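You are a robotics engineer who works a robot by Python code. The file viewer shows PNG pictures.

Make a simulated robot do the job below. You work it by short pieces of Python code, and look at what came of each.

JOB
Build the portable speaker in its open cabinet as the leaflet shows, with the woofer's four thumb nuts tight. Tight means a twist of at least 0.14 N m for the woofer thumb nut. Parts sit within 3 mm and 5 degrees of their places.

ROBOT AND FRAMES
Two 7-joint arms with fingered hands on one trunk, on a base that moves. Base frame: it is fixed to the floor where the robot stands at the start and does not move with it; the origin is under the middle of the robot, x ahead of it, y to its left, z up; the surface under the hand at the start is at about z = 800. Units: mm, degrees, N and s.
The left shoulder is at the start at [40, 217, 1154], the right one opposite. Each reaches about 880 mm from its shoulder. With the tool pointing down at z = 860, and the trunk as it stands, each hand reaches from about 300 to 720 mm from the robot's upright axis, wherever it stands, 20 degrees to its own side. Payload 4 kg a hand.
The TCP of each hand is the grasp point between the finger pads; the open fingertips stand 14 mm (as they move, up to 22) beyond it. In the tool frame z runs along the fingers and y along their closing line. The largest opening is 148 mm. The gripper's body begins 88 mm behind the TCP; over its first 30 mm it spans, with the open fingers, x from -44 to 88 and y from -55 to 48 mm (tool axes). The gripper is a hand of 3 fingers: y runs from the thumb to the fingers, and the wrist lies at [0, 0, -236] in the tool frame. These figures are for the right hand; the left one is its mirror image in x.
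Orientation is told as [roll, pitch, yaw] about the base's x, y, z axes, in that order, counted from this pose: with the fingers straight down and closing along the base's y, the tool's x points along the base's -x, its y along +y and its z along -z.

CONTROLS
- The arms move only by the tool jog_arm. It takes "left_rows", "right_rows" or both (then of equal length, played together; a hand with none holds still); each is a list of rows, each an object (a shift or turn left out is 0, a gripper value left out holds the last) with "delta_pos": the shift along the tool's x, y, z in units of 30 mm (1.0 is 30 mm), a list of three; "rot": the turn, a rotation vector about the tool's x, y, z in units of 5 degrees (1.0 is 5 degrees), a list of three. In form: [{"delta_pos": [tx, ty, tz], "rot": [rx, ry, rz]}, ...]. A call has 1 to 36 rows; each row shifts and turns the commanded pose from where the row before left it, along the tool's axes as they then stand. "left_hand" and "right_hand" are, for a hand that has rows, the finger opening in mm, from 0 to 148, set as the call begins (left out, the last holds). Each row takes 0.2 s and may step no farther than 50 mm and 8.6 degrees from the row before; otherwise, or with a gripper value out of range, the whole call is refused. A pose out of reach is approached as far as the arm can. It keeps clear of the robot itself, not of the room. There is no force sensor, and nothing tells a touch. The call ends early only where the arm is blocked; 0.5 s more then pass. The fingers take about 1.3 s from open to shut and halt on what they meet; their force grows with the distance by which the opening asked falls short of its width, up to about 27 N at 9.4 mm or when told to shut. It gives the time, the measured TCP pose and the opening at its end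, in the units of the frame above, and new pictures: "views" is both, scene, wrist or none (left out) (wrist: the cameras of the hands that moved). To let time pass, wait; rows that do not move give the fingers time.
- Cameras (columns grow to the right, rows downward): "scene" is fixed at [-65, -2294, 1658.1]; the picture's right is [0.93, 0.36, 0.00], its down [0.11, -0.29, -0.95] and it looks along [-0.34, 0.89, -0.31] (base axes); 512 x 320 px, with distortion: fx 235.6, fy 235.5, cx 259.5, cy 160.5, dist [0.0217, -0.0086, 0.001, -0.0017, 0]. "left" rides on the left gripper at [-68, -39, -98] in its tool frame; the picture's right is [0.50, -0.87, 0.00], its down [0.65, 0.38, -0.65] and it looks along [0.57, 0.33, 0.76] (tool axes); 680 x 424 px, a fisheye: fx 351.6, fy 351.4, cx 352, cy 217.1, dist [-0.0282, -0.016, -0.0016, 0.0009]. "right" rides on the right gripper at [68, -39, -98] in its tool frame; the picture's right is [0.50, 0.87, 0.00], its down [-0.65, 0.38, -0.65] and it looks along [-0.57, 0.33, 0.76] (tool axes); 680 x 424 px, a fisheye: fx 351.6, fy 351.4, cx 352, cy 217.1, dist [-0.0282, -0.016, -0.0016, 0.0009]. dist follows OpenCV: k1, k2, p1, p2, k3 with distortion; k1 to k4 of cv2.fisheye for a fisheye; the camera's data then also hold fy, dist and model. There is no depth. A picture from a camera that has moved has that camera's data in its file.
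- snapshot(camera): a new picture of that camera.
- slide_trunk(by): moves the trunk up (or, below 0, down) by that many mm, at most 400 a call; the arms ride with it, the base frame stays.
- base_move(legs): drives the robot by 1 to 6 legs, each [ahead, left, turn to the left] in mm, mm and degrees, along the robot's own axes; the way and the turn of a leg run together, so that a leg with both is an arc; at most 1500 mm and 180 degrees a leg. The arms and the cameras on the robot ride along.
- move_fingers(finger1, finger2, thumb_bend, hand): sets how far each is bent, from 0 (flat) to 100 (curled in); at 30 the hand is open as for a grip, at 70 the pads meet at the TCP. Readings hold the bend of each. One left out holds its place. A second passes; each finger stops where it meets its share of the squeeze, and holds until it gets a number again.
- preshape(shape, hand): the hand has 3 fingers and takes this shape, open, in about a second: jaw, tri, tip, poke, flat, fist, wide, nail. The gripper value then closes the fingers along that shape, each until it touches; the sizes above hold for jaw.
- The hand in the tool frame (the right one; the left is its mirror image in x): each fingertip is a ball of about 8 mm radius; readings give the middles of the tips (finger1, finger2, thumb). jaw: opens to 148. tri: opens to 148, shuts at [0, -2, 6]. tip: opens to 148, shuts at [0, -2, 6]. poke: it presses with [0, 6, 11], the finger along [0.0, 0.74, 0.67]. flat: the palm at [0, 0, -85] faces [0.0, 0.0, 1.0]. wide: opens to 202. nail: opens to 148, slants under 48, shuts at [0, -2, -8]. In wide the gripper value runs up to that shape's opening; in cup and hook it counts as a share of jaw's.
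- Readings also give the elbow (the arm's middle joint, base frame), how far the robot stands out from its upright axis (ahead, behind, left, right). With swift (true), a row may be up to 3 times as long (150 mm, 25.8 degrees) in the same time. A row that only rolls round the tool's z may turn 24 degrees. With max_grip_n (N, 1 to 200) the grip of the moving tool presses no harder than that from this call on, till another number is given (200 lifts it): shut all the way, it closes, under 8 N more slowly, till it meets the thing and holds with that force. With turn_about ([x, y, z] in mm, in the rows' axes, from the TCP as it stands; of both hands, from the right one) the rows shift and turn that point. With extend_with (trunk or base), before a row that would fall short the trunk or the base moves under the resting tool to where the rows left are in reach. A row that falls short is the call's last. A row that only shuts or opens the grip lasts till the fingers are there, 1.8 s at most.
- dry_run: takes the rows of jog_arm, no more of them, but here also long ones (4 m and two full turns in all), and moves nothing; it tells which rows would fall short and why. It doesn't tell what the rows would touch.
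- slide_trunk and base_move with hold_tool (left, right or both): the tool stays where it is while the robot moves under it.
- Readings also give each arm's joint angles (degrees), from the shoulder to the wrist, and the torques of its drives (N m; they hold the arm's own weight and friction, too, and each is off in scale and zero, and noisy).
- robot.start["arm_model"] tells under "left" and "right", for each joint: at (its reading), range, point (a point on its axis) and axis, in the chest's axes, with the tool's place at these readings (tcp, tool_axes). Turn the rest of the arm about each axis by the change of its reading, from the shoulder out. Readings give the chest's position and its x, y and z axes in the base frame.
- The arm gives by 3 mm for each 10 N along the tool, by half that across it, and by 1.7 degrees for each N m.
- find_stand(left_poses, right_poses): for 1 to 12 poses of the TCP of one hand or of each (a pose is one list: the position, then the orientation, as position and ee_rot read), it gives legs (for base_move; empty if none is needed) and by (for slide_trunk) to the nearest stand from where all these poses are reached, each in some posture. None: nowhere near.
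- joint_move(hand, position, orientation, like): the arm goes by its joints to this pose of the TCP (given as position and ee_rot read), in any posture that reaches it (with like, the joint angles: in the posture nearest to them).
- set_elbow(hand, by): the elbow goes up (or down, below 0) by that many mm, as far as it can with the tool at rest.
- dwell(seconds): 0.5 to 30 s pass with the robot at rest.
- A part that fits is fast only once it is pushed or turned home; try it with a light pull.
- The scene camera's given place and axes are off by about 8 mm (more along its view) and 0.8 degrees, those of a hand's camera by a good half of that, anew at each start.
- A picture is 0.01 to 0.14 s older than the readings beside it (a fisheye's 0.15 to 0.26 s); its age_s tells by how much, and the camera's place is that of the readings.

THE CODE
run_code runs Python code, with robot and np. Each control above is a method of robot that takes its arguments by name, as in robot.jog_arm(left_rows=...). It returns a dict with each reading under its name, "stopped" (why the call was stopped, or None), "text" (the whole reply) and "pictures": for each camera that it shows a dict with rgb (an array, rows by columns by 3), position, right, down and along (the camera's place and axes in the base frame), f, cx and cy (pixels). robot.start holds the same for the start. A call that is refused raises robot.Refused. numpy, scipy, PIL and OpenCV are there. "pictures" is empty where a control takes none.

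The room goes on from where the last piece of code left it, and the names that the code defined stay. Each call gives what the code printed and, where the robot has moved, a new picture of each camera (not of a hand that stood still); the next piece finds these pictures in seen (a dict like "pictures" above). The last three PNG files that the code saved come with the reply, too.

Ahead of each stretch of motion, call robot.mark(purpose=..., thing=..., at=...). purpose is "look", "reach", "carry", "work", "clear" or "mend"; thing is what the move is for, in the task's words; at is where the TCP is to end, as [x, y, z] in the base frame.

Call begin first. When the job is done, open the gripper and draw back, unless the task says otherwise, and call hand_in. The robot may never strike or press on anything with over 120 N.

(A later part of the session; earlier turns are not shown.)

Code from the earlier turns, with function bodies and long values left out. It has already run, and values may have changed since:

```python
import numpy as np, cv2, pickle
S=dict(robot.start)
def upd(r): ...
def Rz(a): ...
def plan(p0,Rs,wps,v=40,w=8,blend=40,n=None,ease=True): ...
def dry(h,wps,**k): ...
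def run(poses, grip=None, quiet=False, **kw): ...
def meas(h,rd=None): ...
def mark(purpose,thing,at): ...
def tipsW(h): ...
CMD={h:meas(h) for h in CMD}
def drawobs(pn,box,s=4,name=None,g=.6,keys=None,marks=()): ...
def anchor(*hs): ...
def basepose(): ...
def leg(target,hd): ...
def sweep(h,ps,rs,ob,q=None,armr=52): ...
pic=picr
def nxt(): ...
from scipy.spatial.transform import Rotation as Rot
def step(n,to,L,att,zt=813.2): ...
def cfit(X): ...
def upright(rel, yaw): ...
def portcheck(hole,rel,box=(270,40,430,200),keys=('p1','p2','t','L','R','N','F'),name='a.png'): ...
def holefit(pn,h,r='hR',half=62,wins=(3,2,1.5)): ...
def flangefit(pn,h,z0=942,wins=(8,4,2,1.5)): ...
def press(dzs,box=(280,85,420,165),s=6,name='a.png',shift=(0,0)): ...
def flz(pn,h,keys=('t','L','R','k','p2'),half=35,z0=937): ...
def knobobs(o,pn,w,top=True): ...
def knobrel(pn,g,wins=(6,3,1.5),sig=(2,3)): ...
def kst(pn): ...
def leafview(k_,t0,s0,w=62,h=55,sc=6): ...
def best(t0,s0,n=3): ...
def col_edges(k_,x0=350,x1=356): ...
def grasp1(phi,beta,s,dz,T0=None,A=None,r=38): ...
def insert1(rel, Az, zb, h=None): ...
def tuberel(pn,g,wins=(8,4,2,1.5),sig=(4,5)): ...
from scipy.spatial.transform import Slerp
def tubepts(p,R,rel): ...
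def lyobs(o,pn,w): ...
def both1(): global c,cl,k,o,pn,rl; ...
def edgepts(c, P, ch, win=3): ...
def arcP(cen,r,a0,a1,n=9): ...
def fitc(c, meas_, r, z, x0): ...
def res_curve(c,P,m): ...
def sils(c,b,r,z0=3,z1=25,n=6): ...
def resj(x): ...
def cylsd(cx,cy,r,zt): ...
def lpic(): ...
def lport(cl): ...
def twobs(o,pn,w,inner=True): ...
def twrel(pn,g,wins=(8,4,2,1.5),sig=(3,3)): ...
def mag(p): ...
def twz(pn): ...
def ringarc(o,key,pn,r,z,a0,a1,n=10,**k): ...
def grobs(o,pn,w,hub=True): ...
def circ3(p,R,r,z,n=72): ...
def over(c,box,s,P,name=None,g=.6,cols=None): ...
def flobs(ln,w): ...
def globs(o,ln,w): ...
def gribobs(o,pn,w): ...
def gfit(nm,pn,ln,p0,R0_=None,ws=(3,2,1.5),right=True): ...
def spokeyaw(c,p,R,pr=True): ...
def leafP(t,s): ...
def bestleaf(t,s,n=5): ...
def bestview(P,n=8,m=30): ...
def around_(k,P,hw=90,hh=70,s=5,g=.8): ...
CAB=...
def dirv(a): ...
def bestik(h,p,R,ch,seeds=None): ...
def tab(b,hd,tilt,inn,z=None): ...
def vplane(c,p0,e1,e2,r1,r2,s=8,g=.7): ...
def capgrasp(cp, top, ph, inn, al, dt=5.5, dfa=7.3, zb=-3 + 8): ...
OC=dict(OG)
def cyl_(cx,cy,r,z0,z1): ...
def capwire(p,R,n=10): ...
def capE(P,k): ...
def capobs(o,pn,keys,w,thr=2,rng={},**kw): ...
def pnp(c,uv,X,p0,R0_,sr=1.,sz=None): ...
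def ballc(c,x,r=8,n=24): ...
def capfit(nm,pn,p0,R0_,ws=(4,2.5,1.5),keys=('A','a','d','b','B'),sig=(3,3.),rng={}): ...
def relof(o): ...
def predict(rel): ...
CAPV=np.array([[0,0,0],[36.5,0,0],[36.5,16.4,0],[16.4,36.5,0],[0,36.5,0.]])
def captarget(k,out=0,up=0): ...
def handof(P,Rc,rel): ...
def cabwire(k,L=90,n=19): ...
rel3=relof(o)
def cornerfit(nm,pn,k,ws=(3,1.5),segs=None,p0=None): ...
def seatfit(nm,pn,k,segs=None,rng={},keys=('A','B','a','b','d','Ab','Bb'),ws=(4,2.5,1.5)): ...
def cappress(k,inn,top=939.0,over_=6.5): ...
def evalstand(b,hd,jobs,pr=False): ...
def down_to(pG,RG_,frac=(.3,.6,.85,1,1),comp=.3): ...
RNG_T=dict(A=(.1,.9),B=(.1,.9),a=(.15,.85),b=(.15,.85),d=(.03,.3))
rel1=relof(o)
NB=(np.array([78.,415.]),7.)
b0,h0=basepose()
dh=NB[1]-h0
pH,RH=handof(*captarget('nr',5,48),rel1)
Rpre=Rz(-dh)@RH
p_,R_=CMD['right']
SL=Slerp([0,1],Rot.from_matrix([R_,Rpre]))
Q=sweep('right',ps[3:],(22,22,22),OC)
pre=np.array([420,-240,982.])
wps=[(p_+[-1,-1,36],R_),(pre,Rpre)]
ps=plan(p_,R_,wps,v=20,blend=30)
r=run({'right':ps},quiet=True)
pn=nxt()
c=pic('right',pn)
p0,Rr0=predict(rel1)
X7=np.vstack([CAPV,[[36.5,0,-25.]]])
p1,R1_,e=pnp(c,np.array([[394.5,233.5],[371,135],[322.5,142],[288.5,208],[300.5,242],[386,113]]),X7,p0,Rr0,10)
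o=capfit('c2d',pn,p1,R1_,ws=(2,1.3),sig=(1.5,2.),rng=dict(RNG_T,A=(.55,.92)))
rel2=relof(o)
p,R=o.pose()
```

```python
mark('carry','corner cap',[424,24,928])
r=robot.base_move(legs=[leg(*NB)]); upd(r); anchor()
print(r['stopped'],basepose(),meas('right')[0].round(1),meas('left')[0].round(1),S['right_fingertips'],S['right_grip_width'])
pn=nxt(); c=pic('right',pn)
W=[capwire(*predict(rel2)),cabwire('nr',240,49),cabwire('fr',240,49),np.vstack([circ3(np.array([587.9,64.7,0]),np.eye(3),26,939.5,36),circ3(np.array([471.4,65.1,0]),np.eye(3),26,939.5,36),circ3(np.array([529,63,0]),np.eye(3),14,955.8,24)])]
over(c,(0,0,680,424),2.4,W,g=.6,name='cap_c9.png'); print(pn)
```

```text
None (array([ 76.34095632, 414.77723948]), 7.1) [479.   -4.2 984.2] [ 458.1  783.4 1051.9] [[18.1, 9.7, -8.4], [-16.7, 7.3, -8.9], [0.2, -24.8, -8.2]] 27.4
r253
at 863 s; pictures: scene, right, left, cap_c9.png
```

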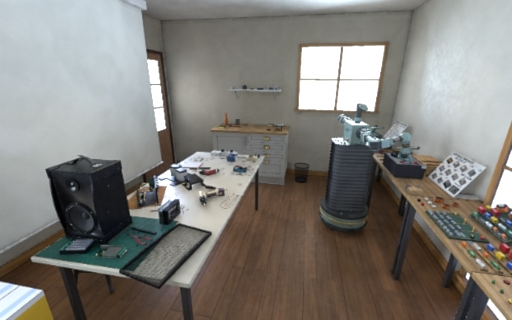

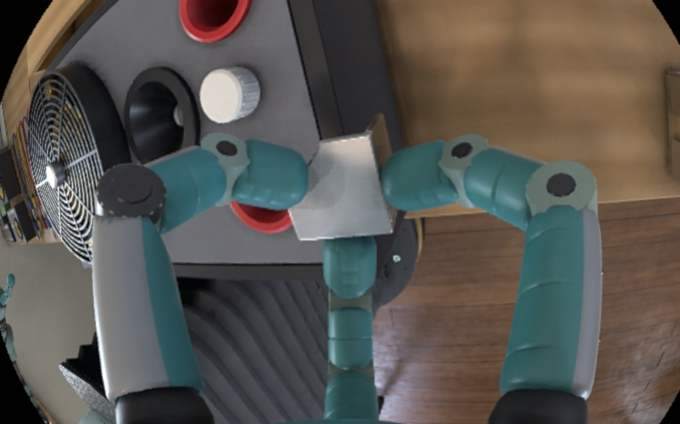

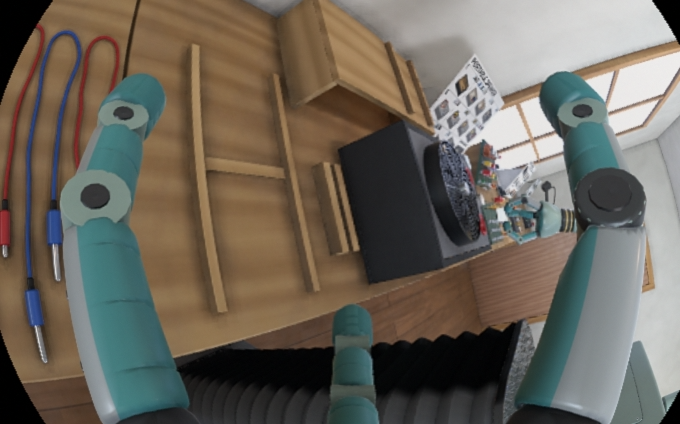

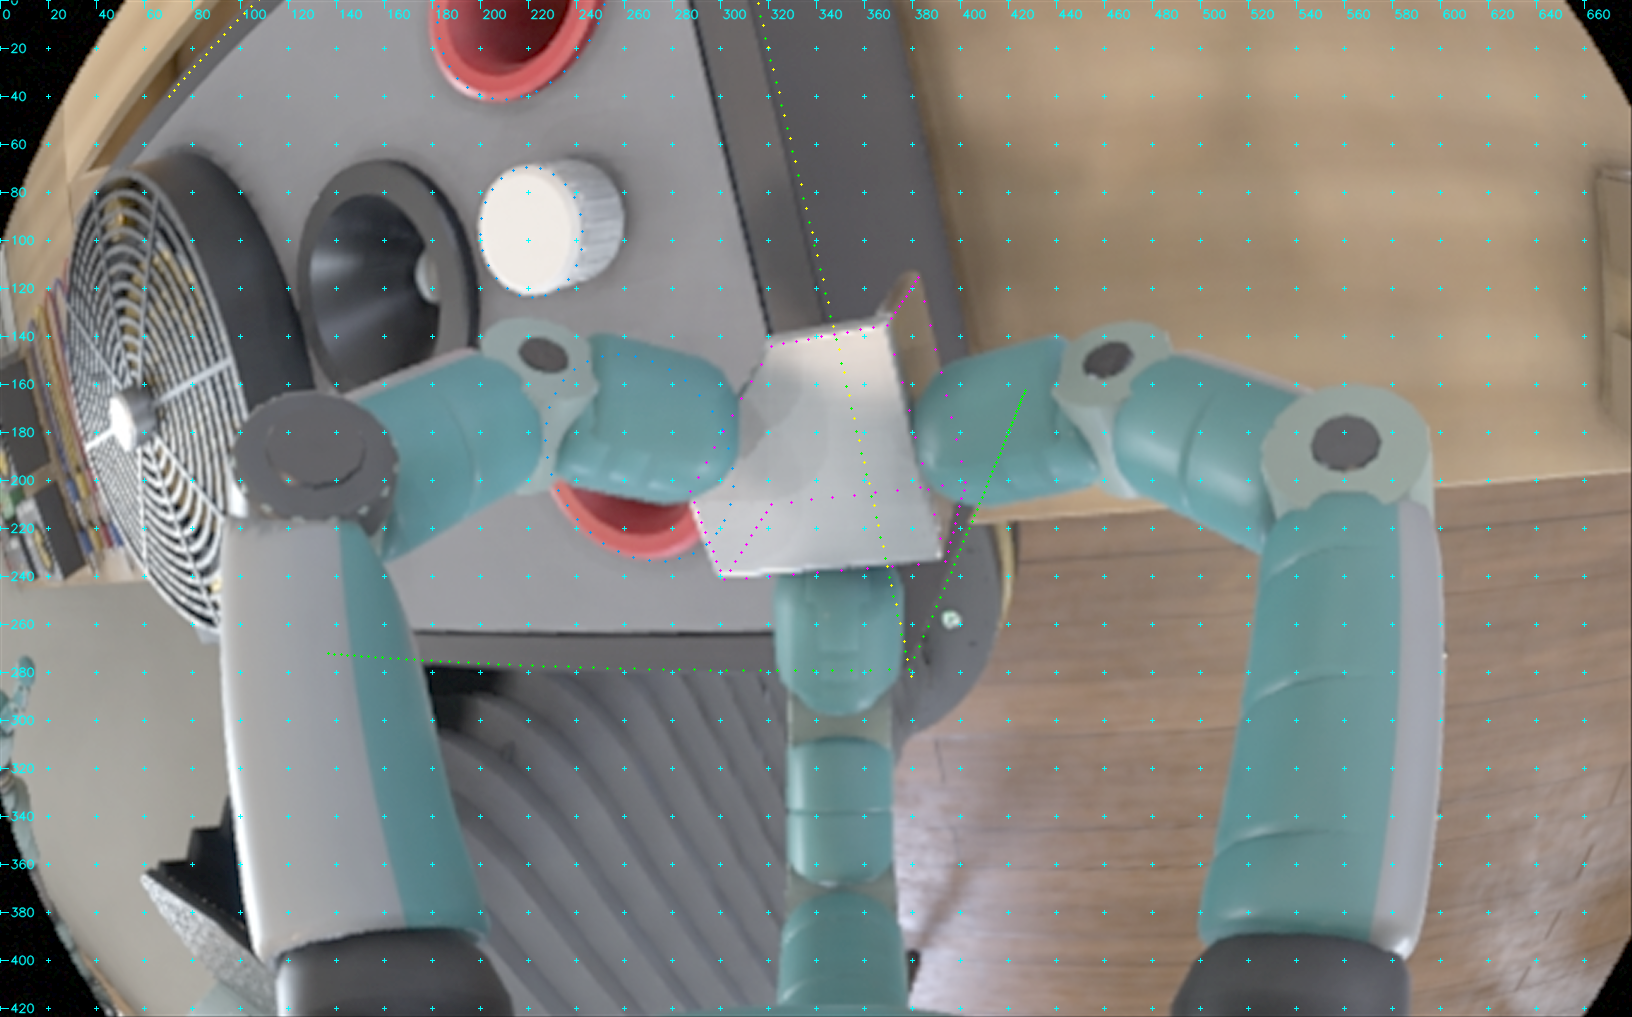

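```python
o=capfit('c2e',pn,*predict(rel2),ws=(2.5,1.3),sig=(1.5,2.),rng=dict(RNG_T,A=(.55,.92))); rel3=relof(o); print(rel3[0].round(2))
rel3=(rel3[0]+[0,0,-1.0],rel3[1])
pH,RH=handof(*captarget('nr',4,31),rel3); print(pH.round(1),np.degrees(np.arccos(-RH[2,2])))
p_,R_=CMD['right']
wps=[(pH+[6,-2,10],Slerp([0,1],Rot.from_matrix([R_,RH]))(.85).as_matrix()),(pH,RH)]
ps=plan(p_,R_,wps,v=16,blend=12); print(len(ps))
d=dry('right',wps,v=16,blend=12)
if 'every row' in d['text']:
    r=run({'right':ps},quiet=True); print(r['stopped'],meas('right')[0].round(1),S['right_fingertips'],S['right_grip_width'],S['right_joint angles'])
    pn=nxt(); c=pic('right',pn)
    over(c,(160,0,480,320),4.4,[capwire(*predict(rel3)),cabwire('nr',120,49)],g=.6,name='cap_d1.png'); print(pn)
```

```text
c2e_rx=2.2(0.5) c2e_ry=3.2(0.8) c2e_rz=-0.6(0.2) c2e_x=463.6(0.1) c2e_y=-16.5(0.2) c2e_z=985.3(0.4)

rms 0.36 bad: []
c2e [463.61 -16.46 985.27] normal [-3.59 -4.25] yaw -0.75
[-1.93 17.56 -8.69]
[418.4  16.  964.9] 17.755844934619482
7
7 rows: every row is in reach
right fingertips at the last pose, as now bent (base frame): [[417.0, 65.0, 971.0], [390.0, 86.0, 969.0], [421.0, 103.0, 980.0]]
None [417.5  15.4 967.4] [[19.1, 9.5, -8.2], [-16.3, 8.6, -7.9], [0.4, -25.1, -9.3]] 27.1 [95.0, 106.1, -85.0, 135.1, -114.3, 96.0, -38.0]
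r254
at 864 s; pictures: scene, right, cap_d1.png
```

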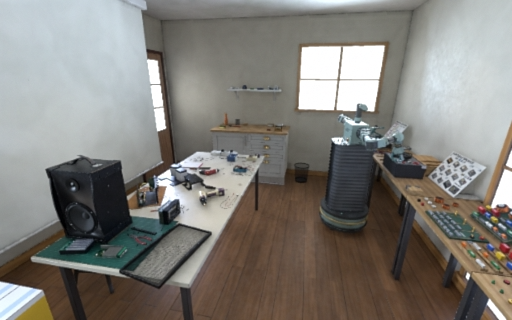

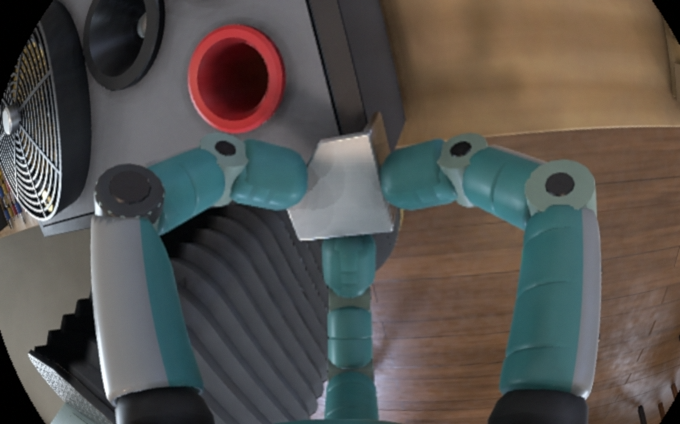

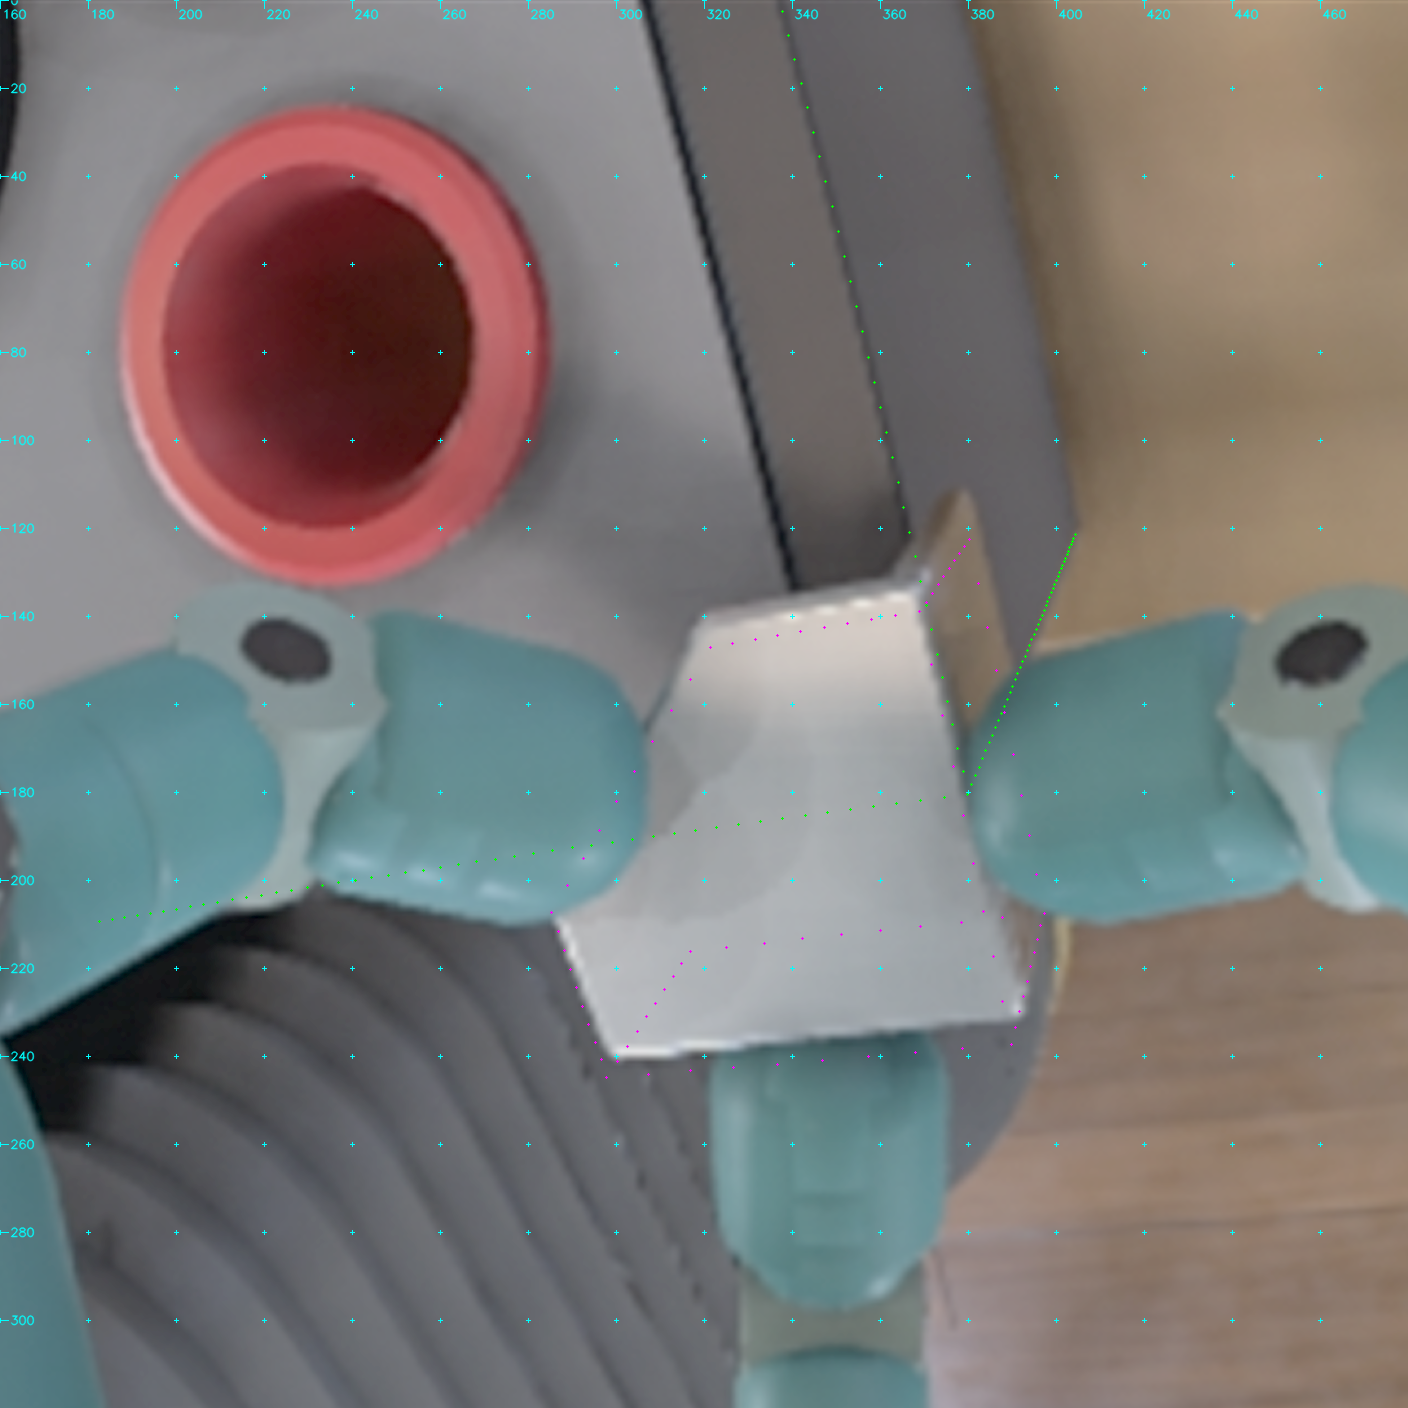

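```python
p0,Rr0=predict(rel2)
X7=np.vstack([CAPV*[1.005,1.005,1],[[36.7,0,-25.]]])
p1,R1_,e=pnp(c,np.array([[392.7,231],[369.2,134],[318,141],[285,207],[298,240.8],[381,110.5]]),X7,p0,Rr0,10); print(p1.round(1),np.degrees(R1_[:2,2]).round(1),np.degrees(np.arctan2(R1_[1,0],R1_[0,0])).round(1),e)
o=capfit('c2f',pn,p1,R1_,ws=(1.3,1.),sig=(1.,1.),rng=dict(RNG_T,A=(.55,.92))); rel3=relof(o); print(rel3[0].round(2),rel2[0].round(2))
p,R=o.pose(); print('balls in cap frame',((tipsW('right')-p)@R).round(1))
print('skirt bottom inner corners',(p+np.array([[3,3,-25],[36.7,3,-25],[3,36.7,-25]])@R.T).round(1))
ok=cornerfit('knr',pn,'nr',segs=dict(x=((30,0,0),(85,0,0)),y=((0,85,0),(0,125,0)),z=((0,0,-60),(0,0,-125)),xb=((5,0,-133),(100,0,-133)))); print(ok.pose()[0])
over(c,(250,100,450,290),5,[capwire(p,R)],g=.8,name='cap_d2.png');
```

```text
[404.9   0.7 973.3] [-5.  -0.2] 0.3 1.1221906294206137
c2f_rx=0.8(0.4) c2f_ry=-0.6(0.8) c2f_rz=-0.2(0.2) c2f_x=404.7(0.3) c2f_y=1.1(0.4) c2f_z=972.1(0.5)

rms 0.2 bad: []
c2f [404.7    1.06 972.14] normal [-5.63 -1.01] yaw 0.05
[  1.42  16.93 -10.15] [  0.61  17.16 -11.49]
balls in cap frame [[17.9 -7.1 -0.1]
 [-6.4 18.6 -0.5]
 [28.4 29.9  8.3]]
skirt bottom inner corners [[410.1   4.5 947.6]
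 [443.7   4.5 950.9]
 [410.1  38.2 948.2]]
knr_rx=0.1(0.1) knr_ry=0.1(0.3) knr_rz=0.0(0.2) knr_x=407.9(0.8) knr_y=11.3(0.5) knr_z=935.0(2.2)

rms 0.2 bad: []
[407.91074457  11.32080644 935.04326909]
at 864 s; pictures: cap_d2.png
```

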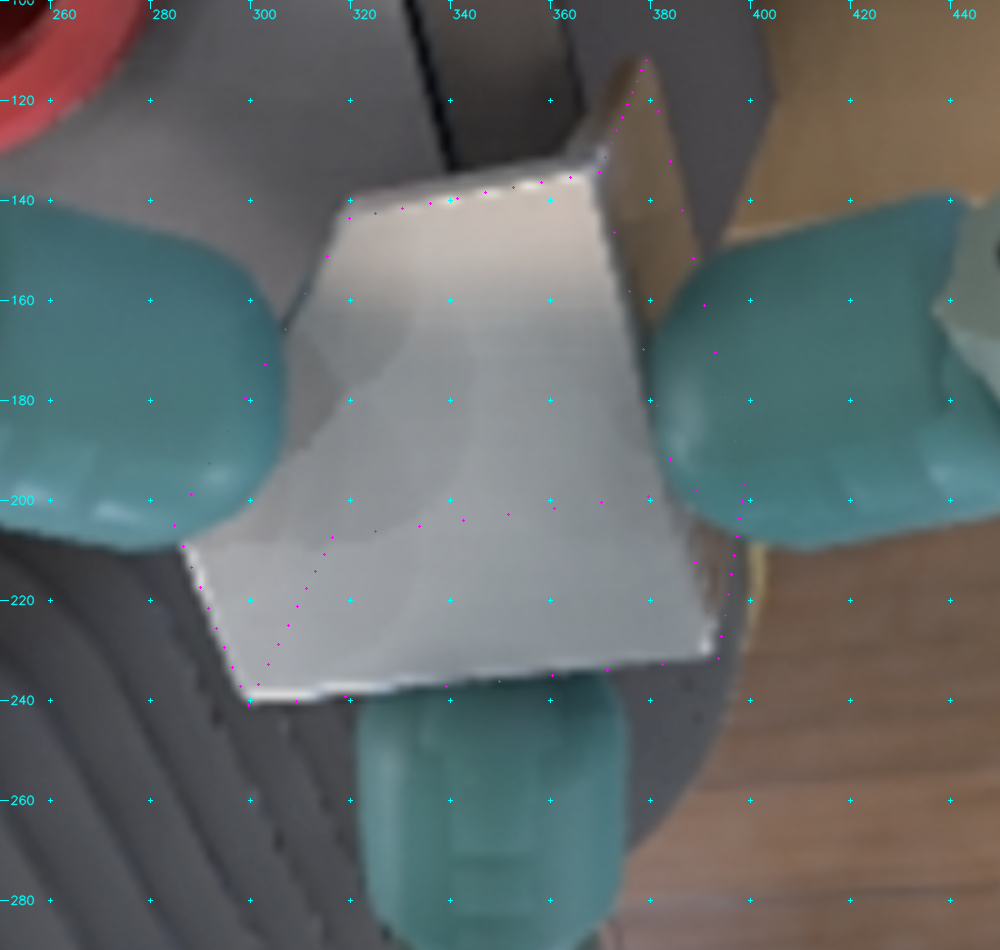

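```python
CAB['nr']=(np.array([408.2,11.3]),45)
def cap_enter(k,rel,out=3.3,up1=29,up2=12):
    pa,RP=handof(*captarget(k,out+.5,up1),rel); pb,_=handof(*captarget(k,out,up2),rel); print('tilt',np.degrees(np.arccos(-RP[2,2])).round(1))
    anchor('right'); p_,R_=CMD['right']; SL=Slerp([0,1],Rot.from_matrix([R_,RP]))
    ps=[(p_+(pa-p_)*s,SL(s).as_matrix()) for s in (.4,.8,1)]+[(pa+(pb-pa)*s,RP) for s in (.3,.65,1,1)]
    r=run({'right':ps},quiet=True); print(r['stopped'],meas('right')[0].round(1),pb.round(1),S['right_fingertips'],S['right_grip_width'])
rel3=(rel3[0]+[0,0,-.7],rel3[1])
cap_enter('nr',rel3)
pn=nxt(); c=pic('right',pn)
over(c,(160,40,460,300),4.8,[capwire(*predict(rel3)),cabwire('nr',120,49)],g=.6,name='cap_d3.png'); print(pn)
```

```text
tilt 12.6
None [415.1  17.8 941.2] [414.1  19.  942.9] [[19.1, 9.5, -8.2], [-17.4, 8.2, -7.5], [0.4, -25.1, -9.3]] 27.1
r255
at 866 s; pictures: scene, right, cap_d3.png
```

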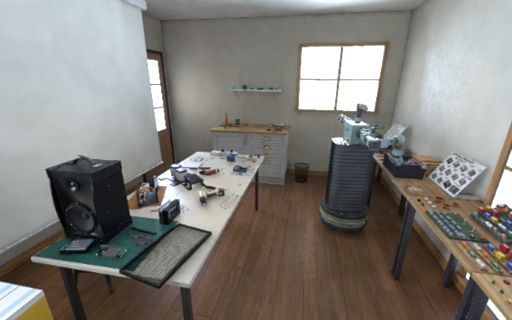

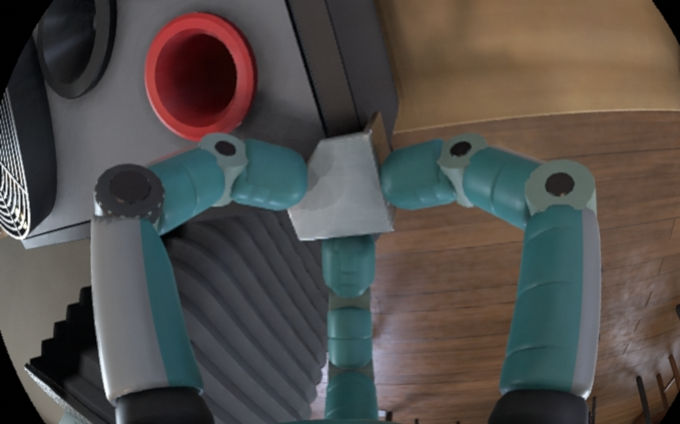

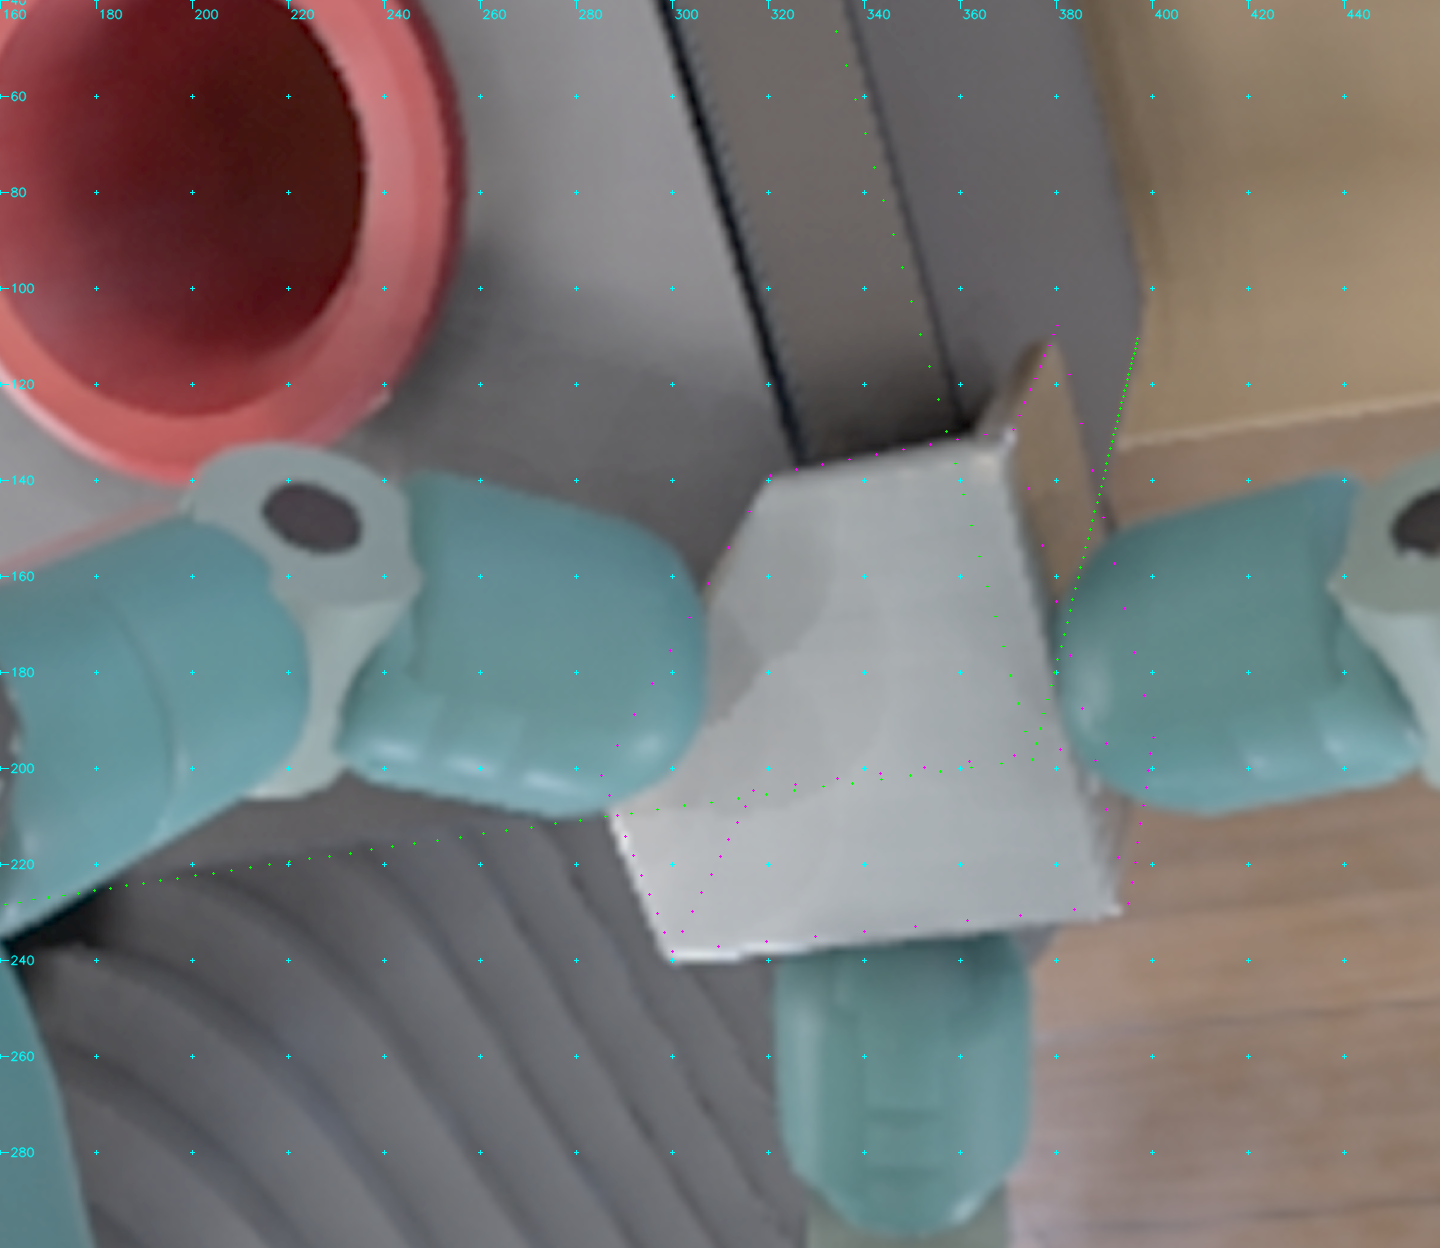

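```python
p0,Rr0=predict(rel3)
p1,R1_,e=pnp(c,np.array([[393.5,230.5],[370,132.5],[319,140],[285.5,207],[298.7,240.8],[380.5,110.5]]),X7,p0,Rr0,10); print(p1.round(1),np.degrees(R1_[:2,2]).round(1),np.degrees(np.arctan2(R1_[1,0],R1_[0,0])).round(1),e)
o=capfit('c2g',pn,p1,R1_,ws=(1.3,1.),sig=(1.,1.),rng=dict(RNG_T,A=(.55,.92)))
ok=cornerfit('knr2',pn,'nr',ws=(5,2.5,1.5),segs=dict(x=((34,0,0),(85,0,0)),y=((0,36,0),(0,60,0)),y2=((0,90,0),(0,150,0)),z=((0,0,-100),(0,0,-128)),xb=((5,0,-133),(100,0,-133)))); print(ok.pose()[0])
drawobs(pn,(100,0,460,300),4,'cap_d4.png',keys=lambda k:k[0].startswith('knr2:') or k[0].startswith('c2g:'),g=.55)
```

```text
[401.5   3.9 948.5] [1.  0.3] 0.4 1.0693576212665803
c2g_rx=0.0(0.5) c2g_ry=-0.1(0.9) c2g_rz=-0.1(0.3) c2g_x=401.7(0.5) c2g_y=4.0(0.5) c2g_z=948.4(0.7)

rms 0.09 bad: []
c2g [401.71   4.02 948.42] normal [0.92 0.29] yaw 0.29
knr2_rx=-0.0(0.1) knr2_ry=0.3(0.2) knr2_rz=0.2(0.2) knr2_x=408.0(0.9) knr2_y=11.1(0.4) knr2_z=931.3(1.6)

rms 0.33 bad: []
[408.02465698  11.05177081 931.33795633]
at 866 s; pictures: cap_d4.png
```

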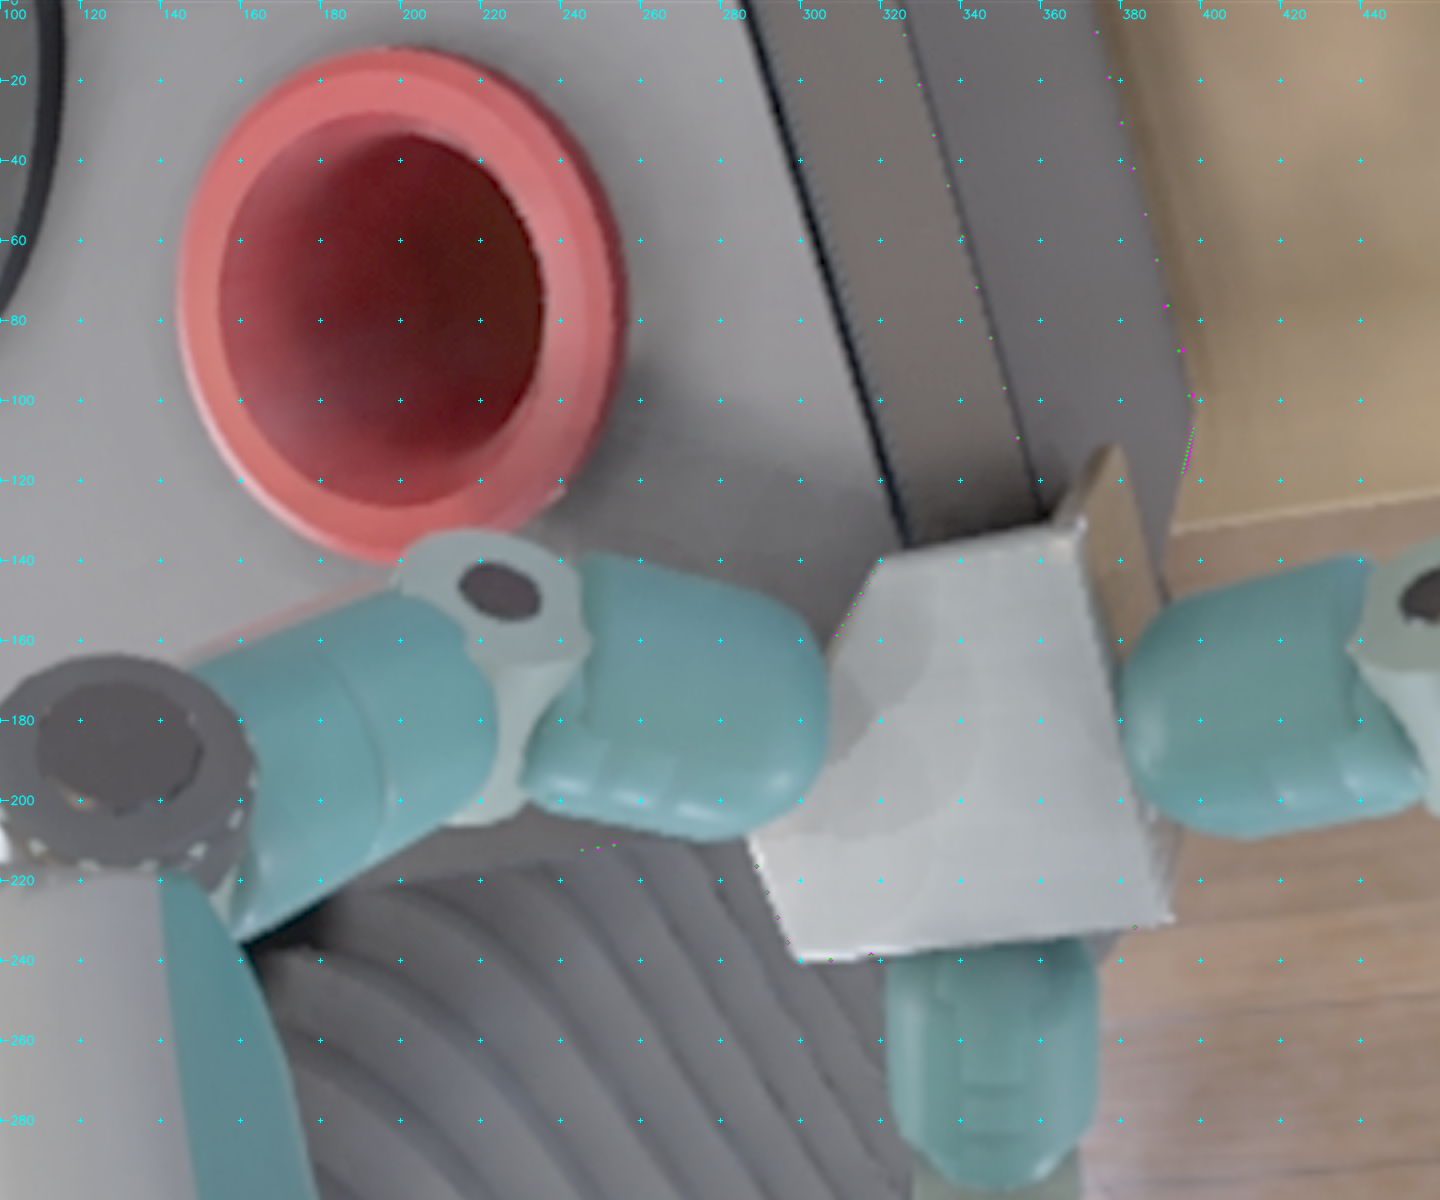

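```python
CAB['nr']=(np.array([409.3,10.4]),45)
p_,R_=CMD['right']; m=meas('right')[0]; sh=np.array([4.6,3.6,-10.8]); t1=p_+sh+(m-p_)*.5; print(t1.round(1),(m+sh).round(1))
ps=[(p_+(t1-p_)*[a_,a_,b_],R_) for a_,b_ in ((.4,.25),(.75,.55),(1,.8),(1,1.03),(1,1.03))]
r=run({'right':ps},quiet=True); print(r['stopped'],meas('right')[0].round(1),S['right_fingertips'],S['right_grip_width'],tipsW('right').round(1))
pn=nxt(); c=pic('right',pn)
over(c,(200,60,440,280),6,[capwire(*captarget('nr',-.3)),cabwire('nr',120,49)],g=.6,name='cap_d5.png'); print(pn)
```

```text
[419.2  22.  931.2] [419.7  21.4 930.4]
None [416.8  20.7 928.8] [[19.1, 9.5, -8.2], [-17.4, 8.2, -7.5], [0.4, -25.1, -9.3]] 27.1 [[422.4  -0.6 935. ]
 [397.6  26.3 934. ]
 [432.8  36.4 943.4]]
r256
at 867 s; pictures: scene, right, cap_d5.png
```

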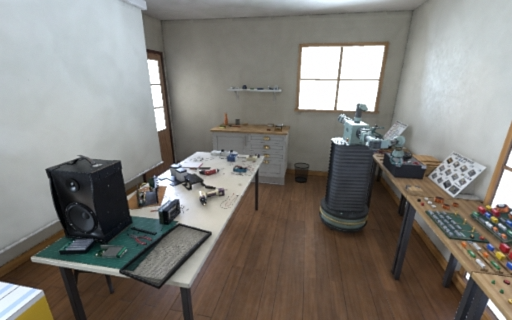

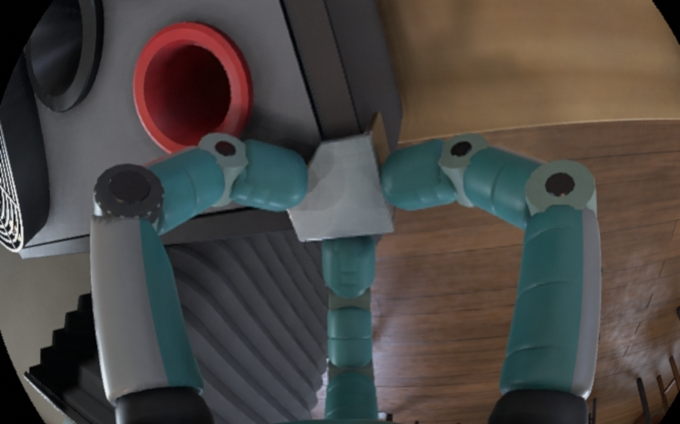

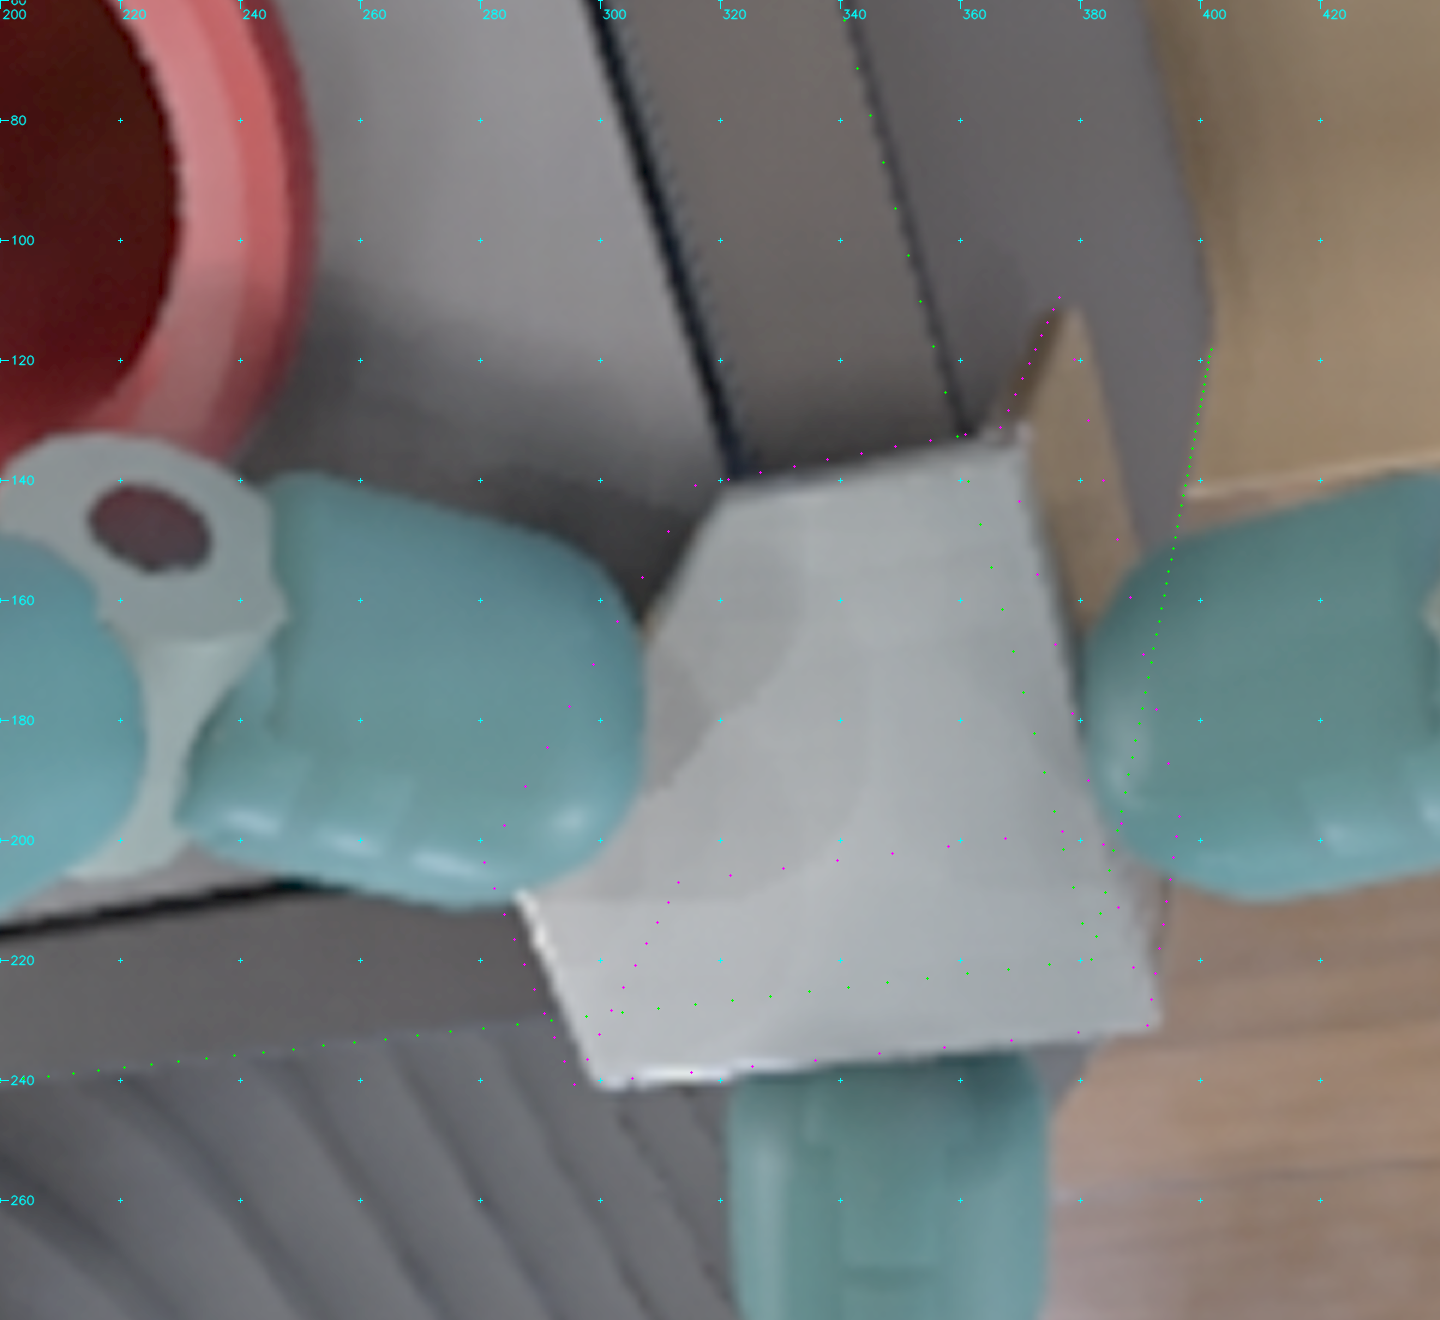

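```python
p_,R_=CMD['right']; t1=p_+[.3,.5,-2.5]
r=run({'right':[(t1,R_),(t1,R_)]},quiet=True); print(r['stopped'],meas('right')[0].round(1),S['right_fingertips'],S['right_grip_width'])
mark('clear','corner cap',[417,20,935])
r=run({'right':[(t1,R_),(t1,R_),(t1+[0,0,1],R_)]},{'right':42},quiet=True,max_grip_n=200); print(r['stopped'],meas('right')[0].round(1),S['right_fingertips'],S['right_grip_width'])
pn=nxt(); c=pic('right',pn)
over(c,(200,60,440,280),6,[capwire(*captarget('nr',-.3)),cabwire('nr',120,49)],g=.6,name='cap_d6.png'); print(pn)
```

```text
None [416.9  20.8 928.6] [[19.1, 9.5, -8.2], [-17.4, 8.2, -7.5], [0.4, -25.1, -9.3]] 27.7
None [420.4  20.4 928.7] [[24.7, 14.2, -8.2], [-25.0, 14.4, -8.3], [-0.3, -31.3, -7.9]] 45.4
r257
at 870 s; pictures: scene, right, cap_d6.png
```

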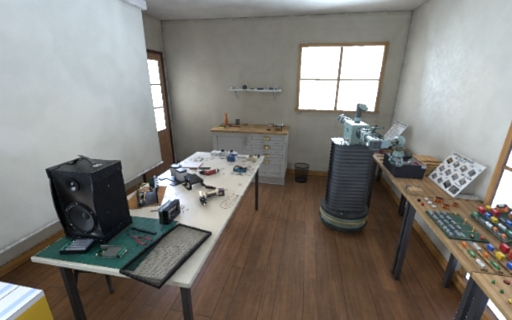

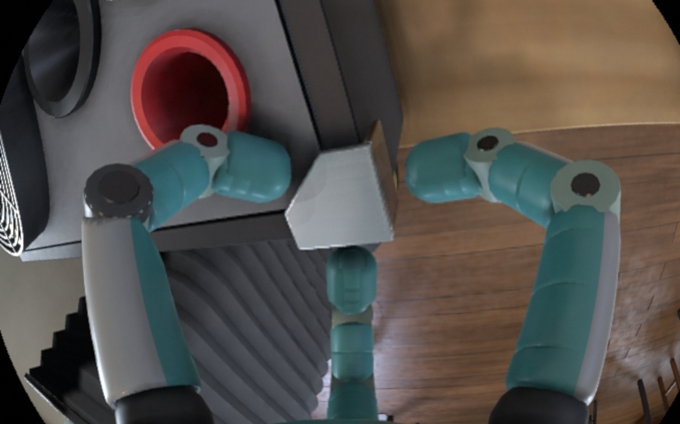

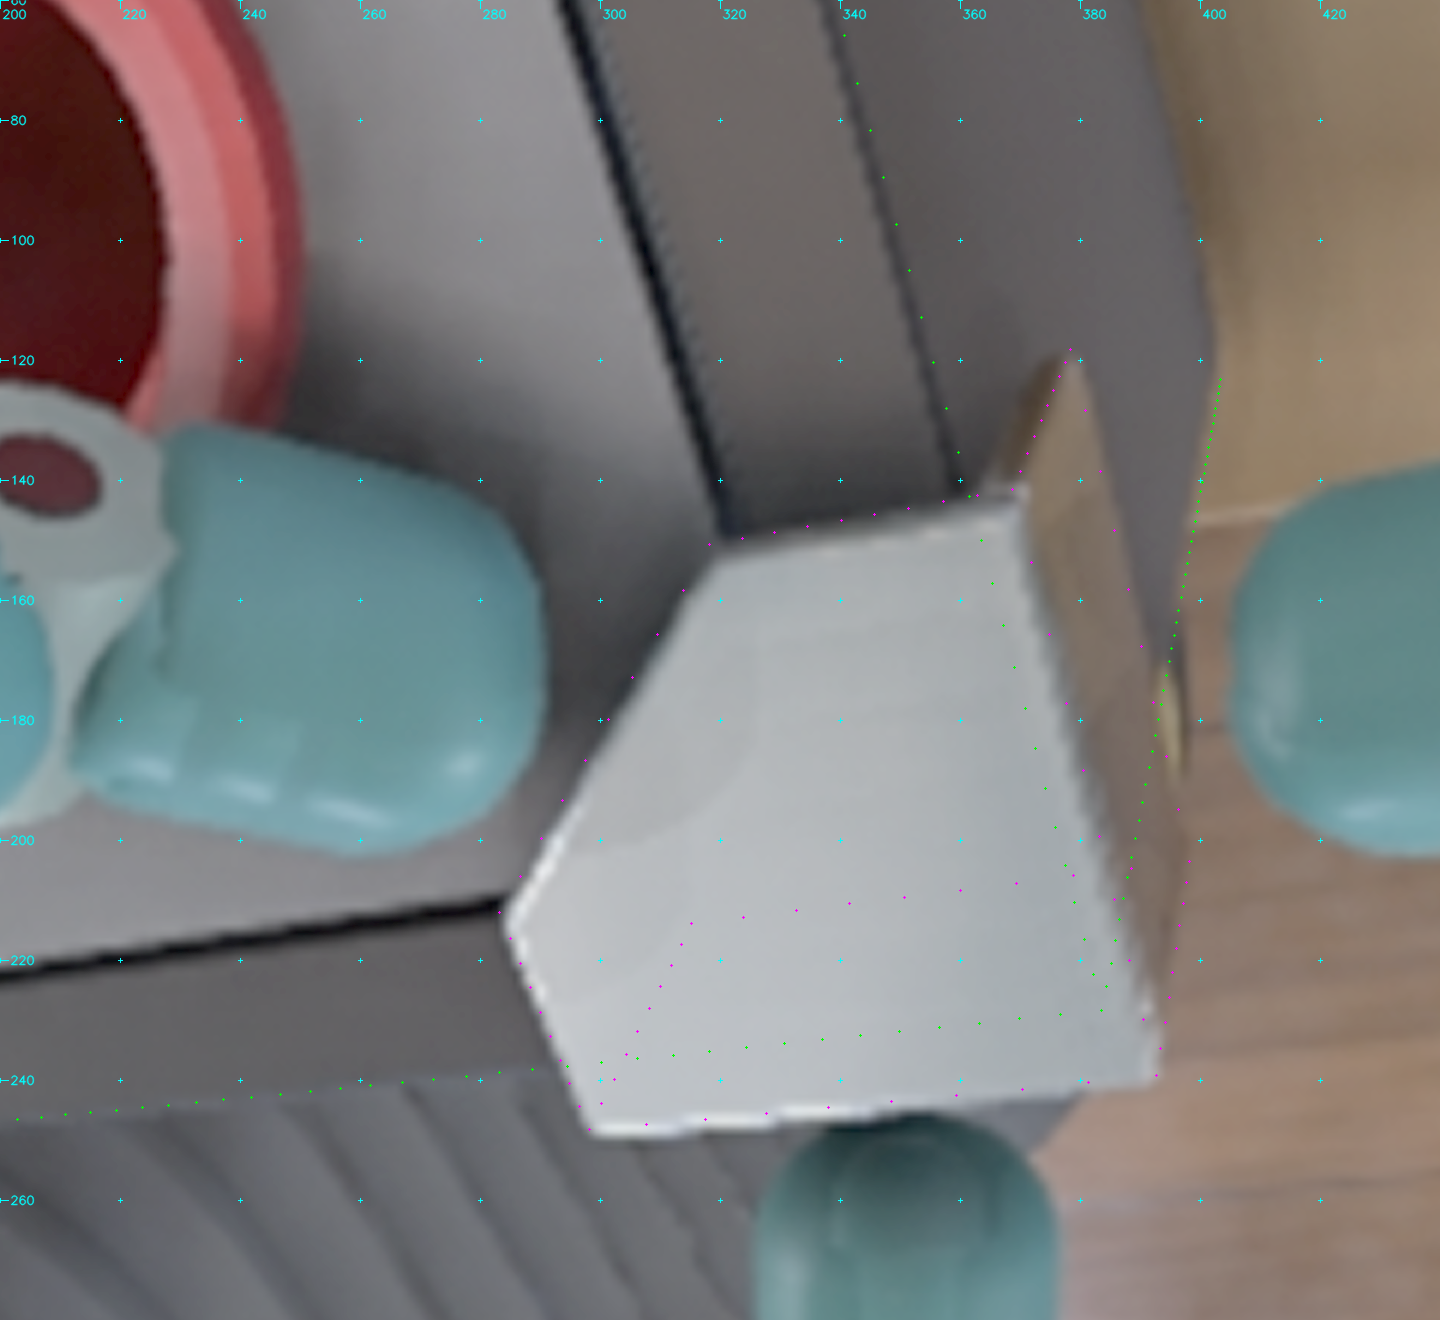

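```python
cappress('nr','th',top=936.3,over_=8)
pn=nxt(); c=pic('right',pn)
over(c,(160,60,420,280),5.5,[capwire(*captarget('nr',-.3)),cabwire('nr',120,49)],g=.6,name='cap_d7.png'); print(pn)
```

```text
ball [440.4  41.  943.3] shift [-17.7 -17.2   4.2]
None [405.6   7.6 930.3] [402.9   6.3 925.6] [[24.7, 14.2, -8.2], [-25.0, 14.4, -8.3], [-0.5, -28.5, -9.7]] [423.1  26.2 946.2]
r258
at 872 s; pictures: scene, right, cap_d7.png
```

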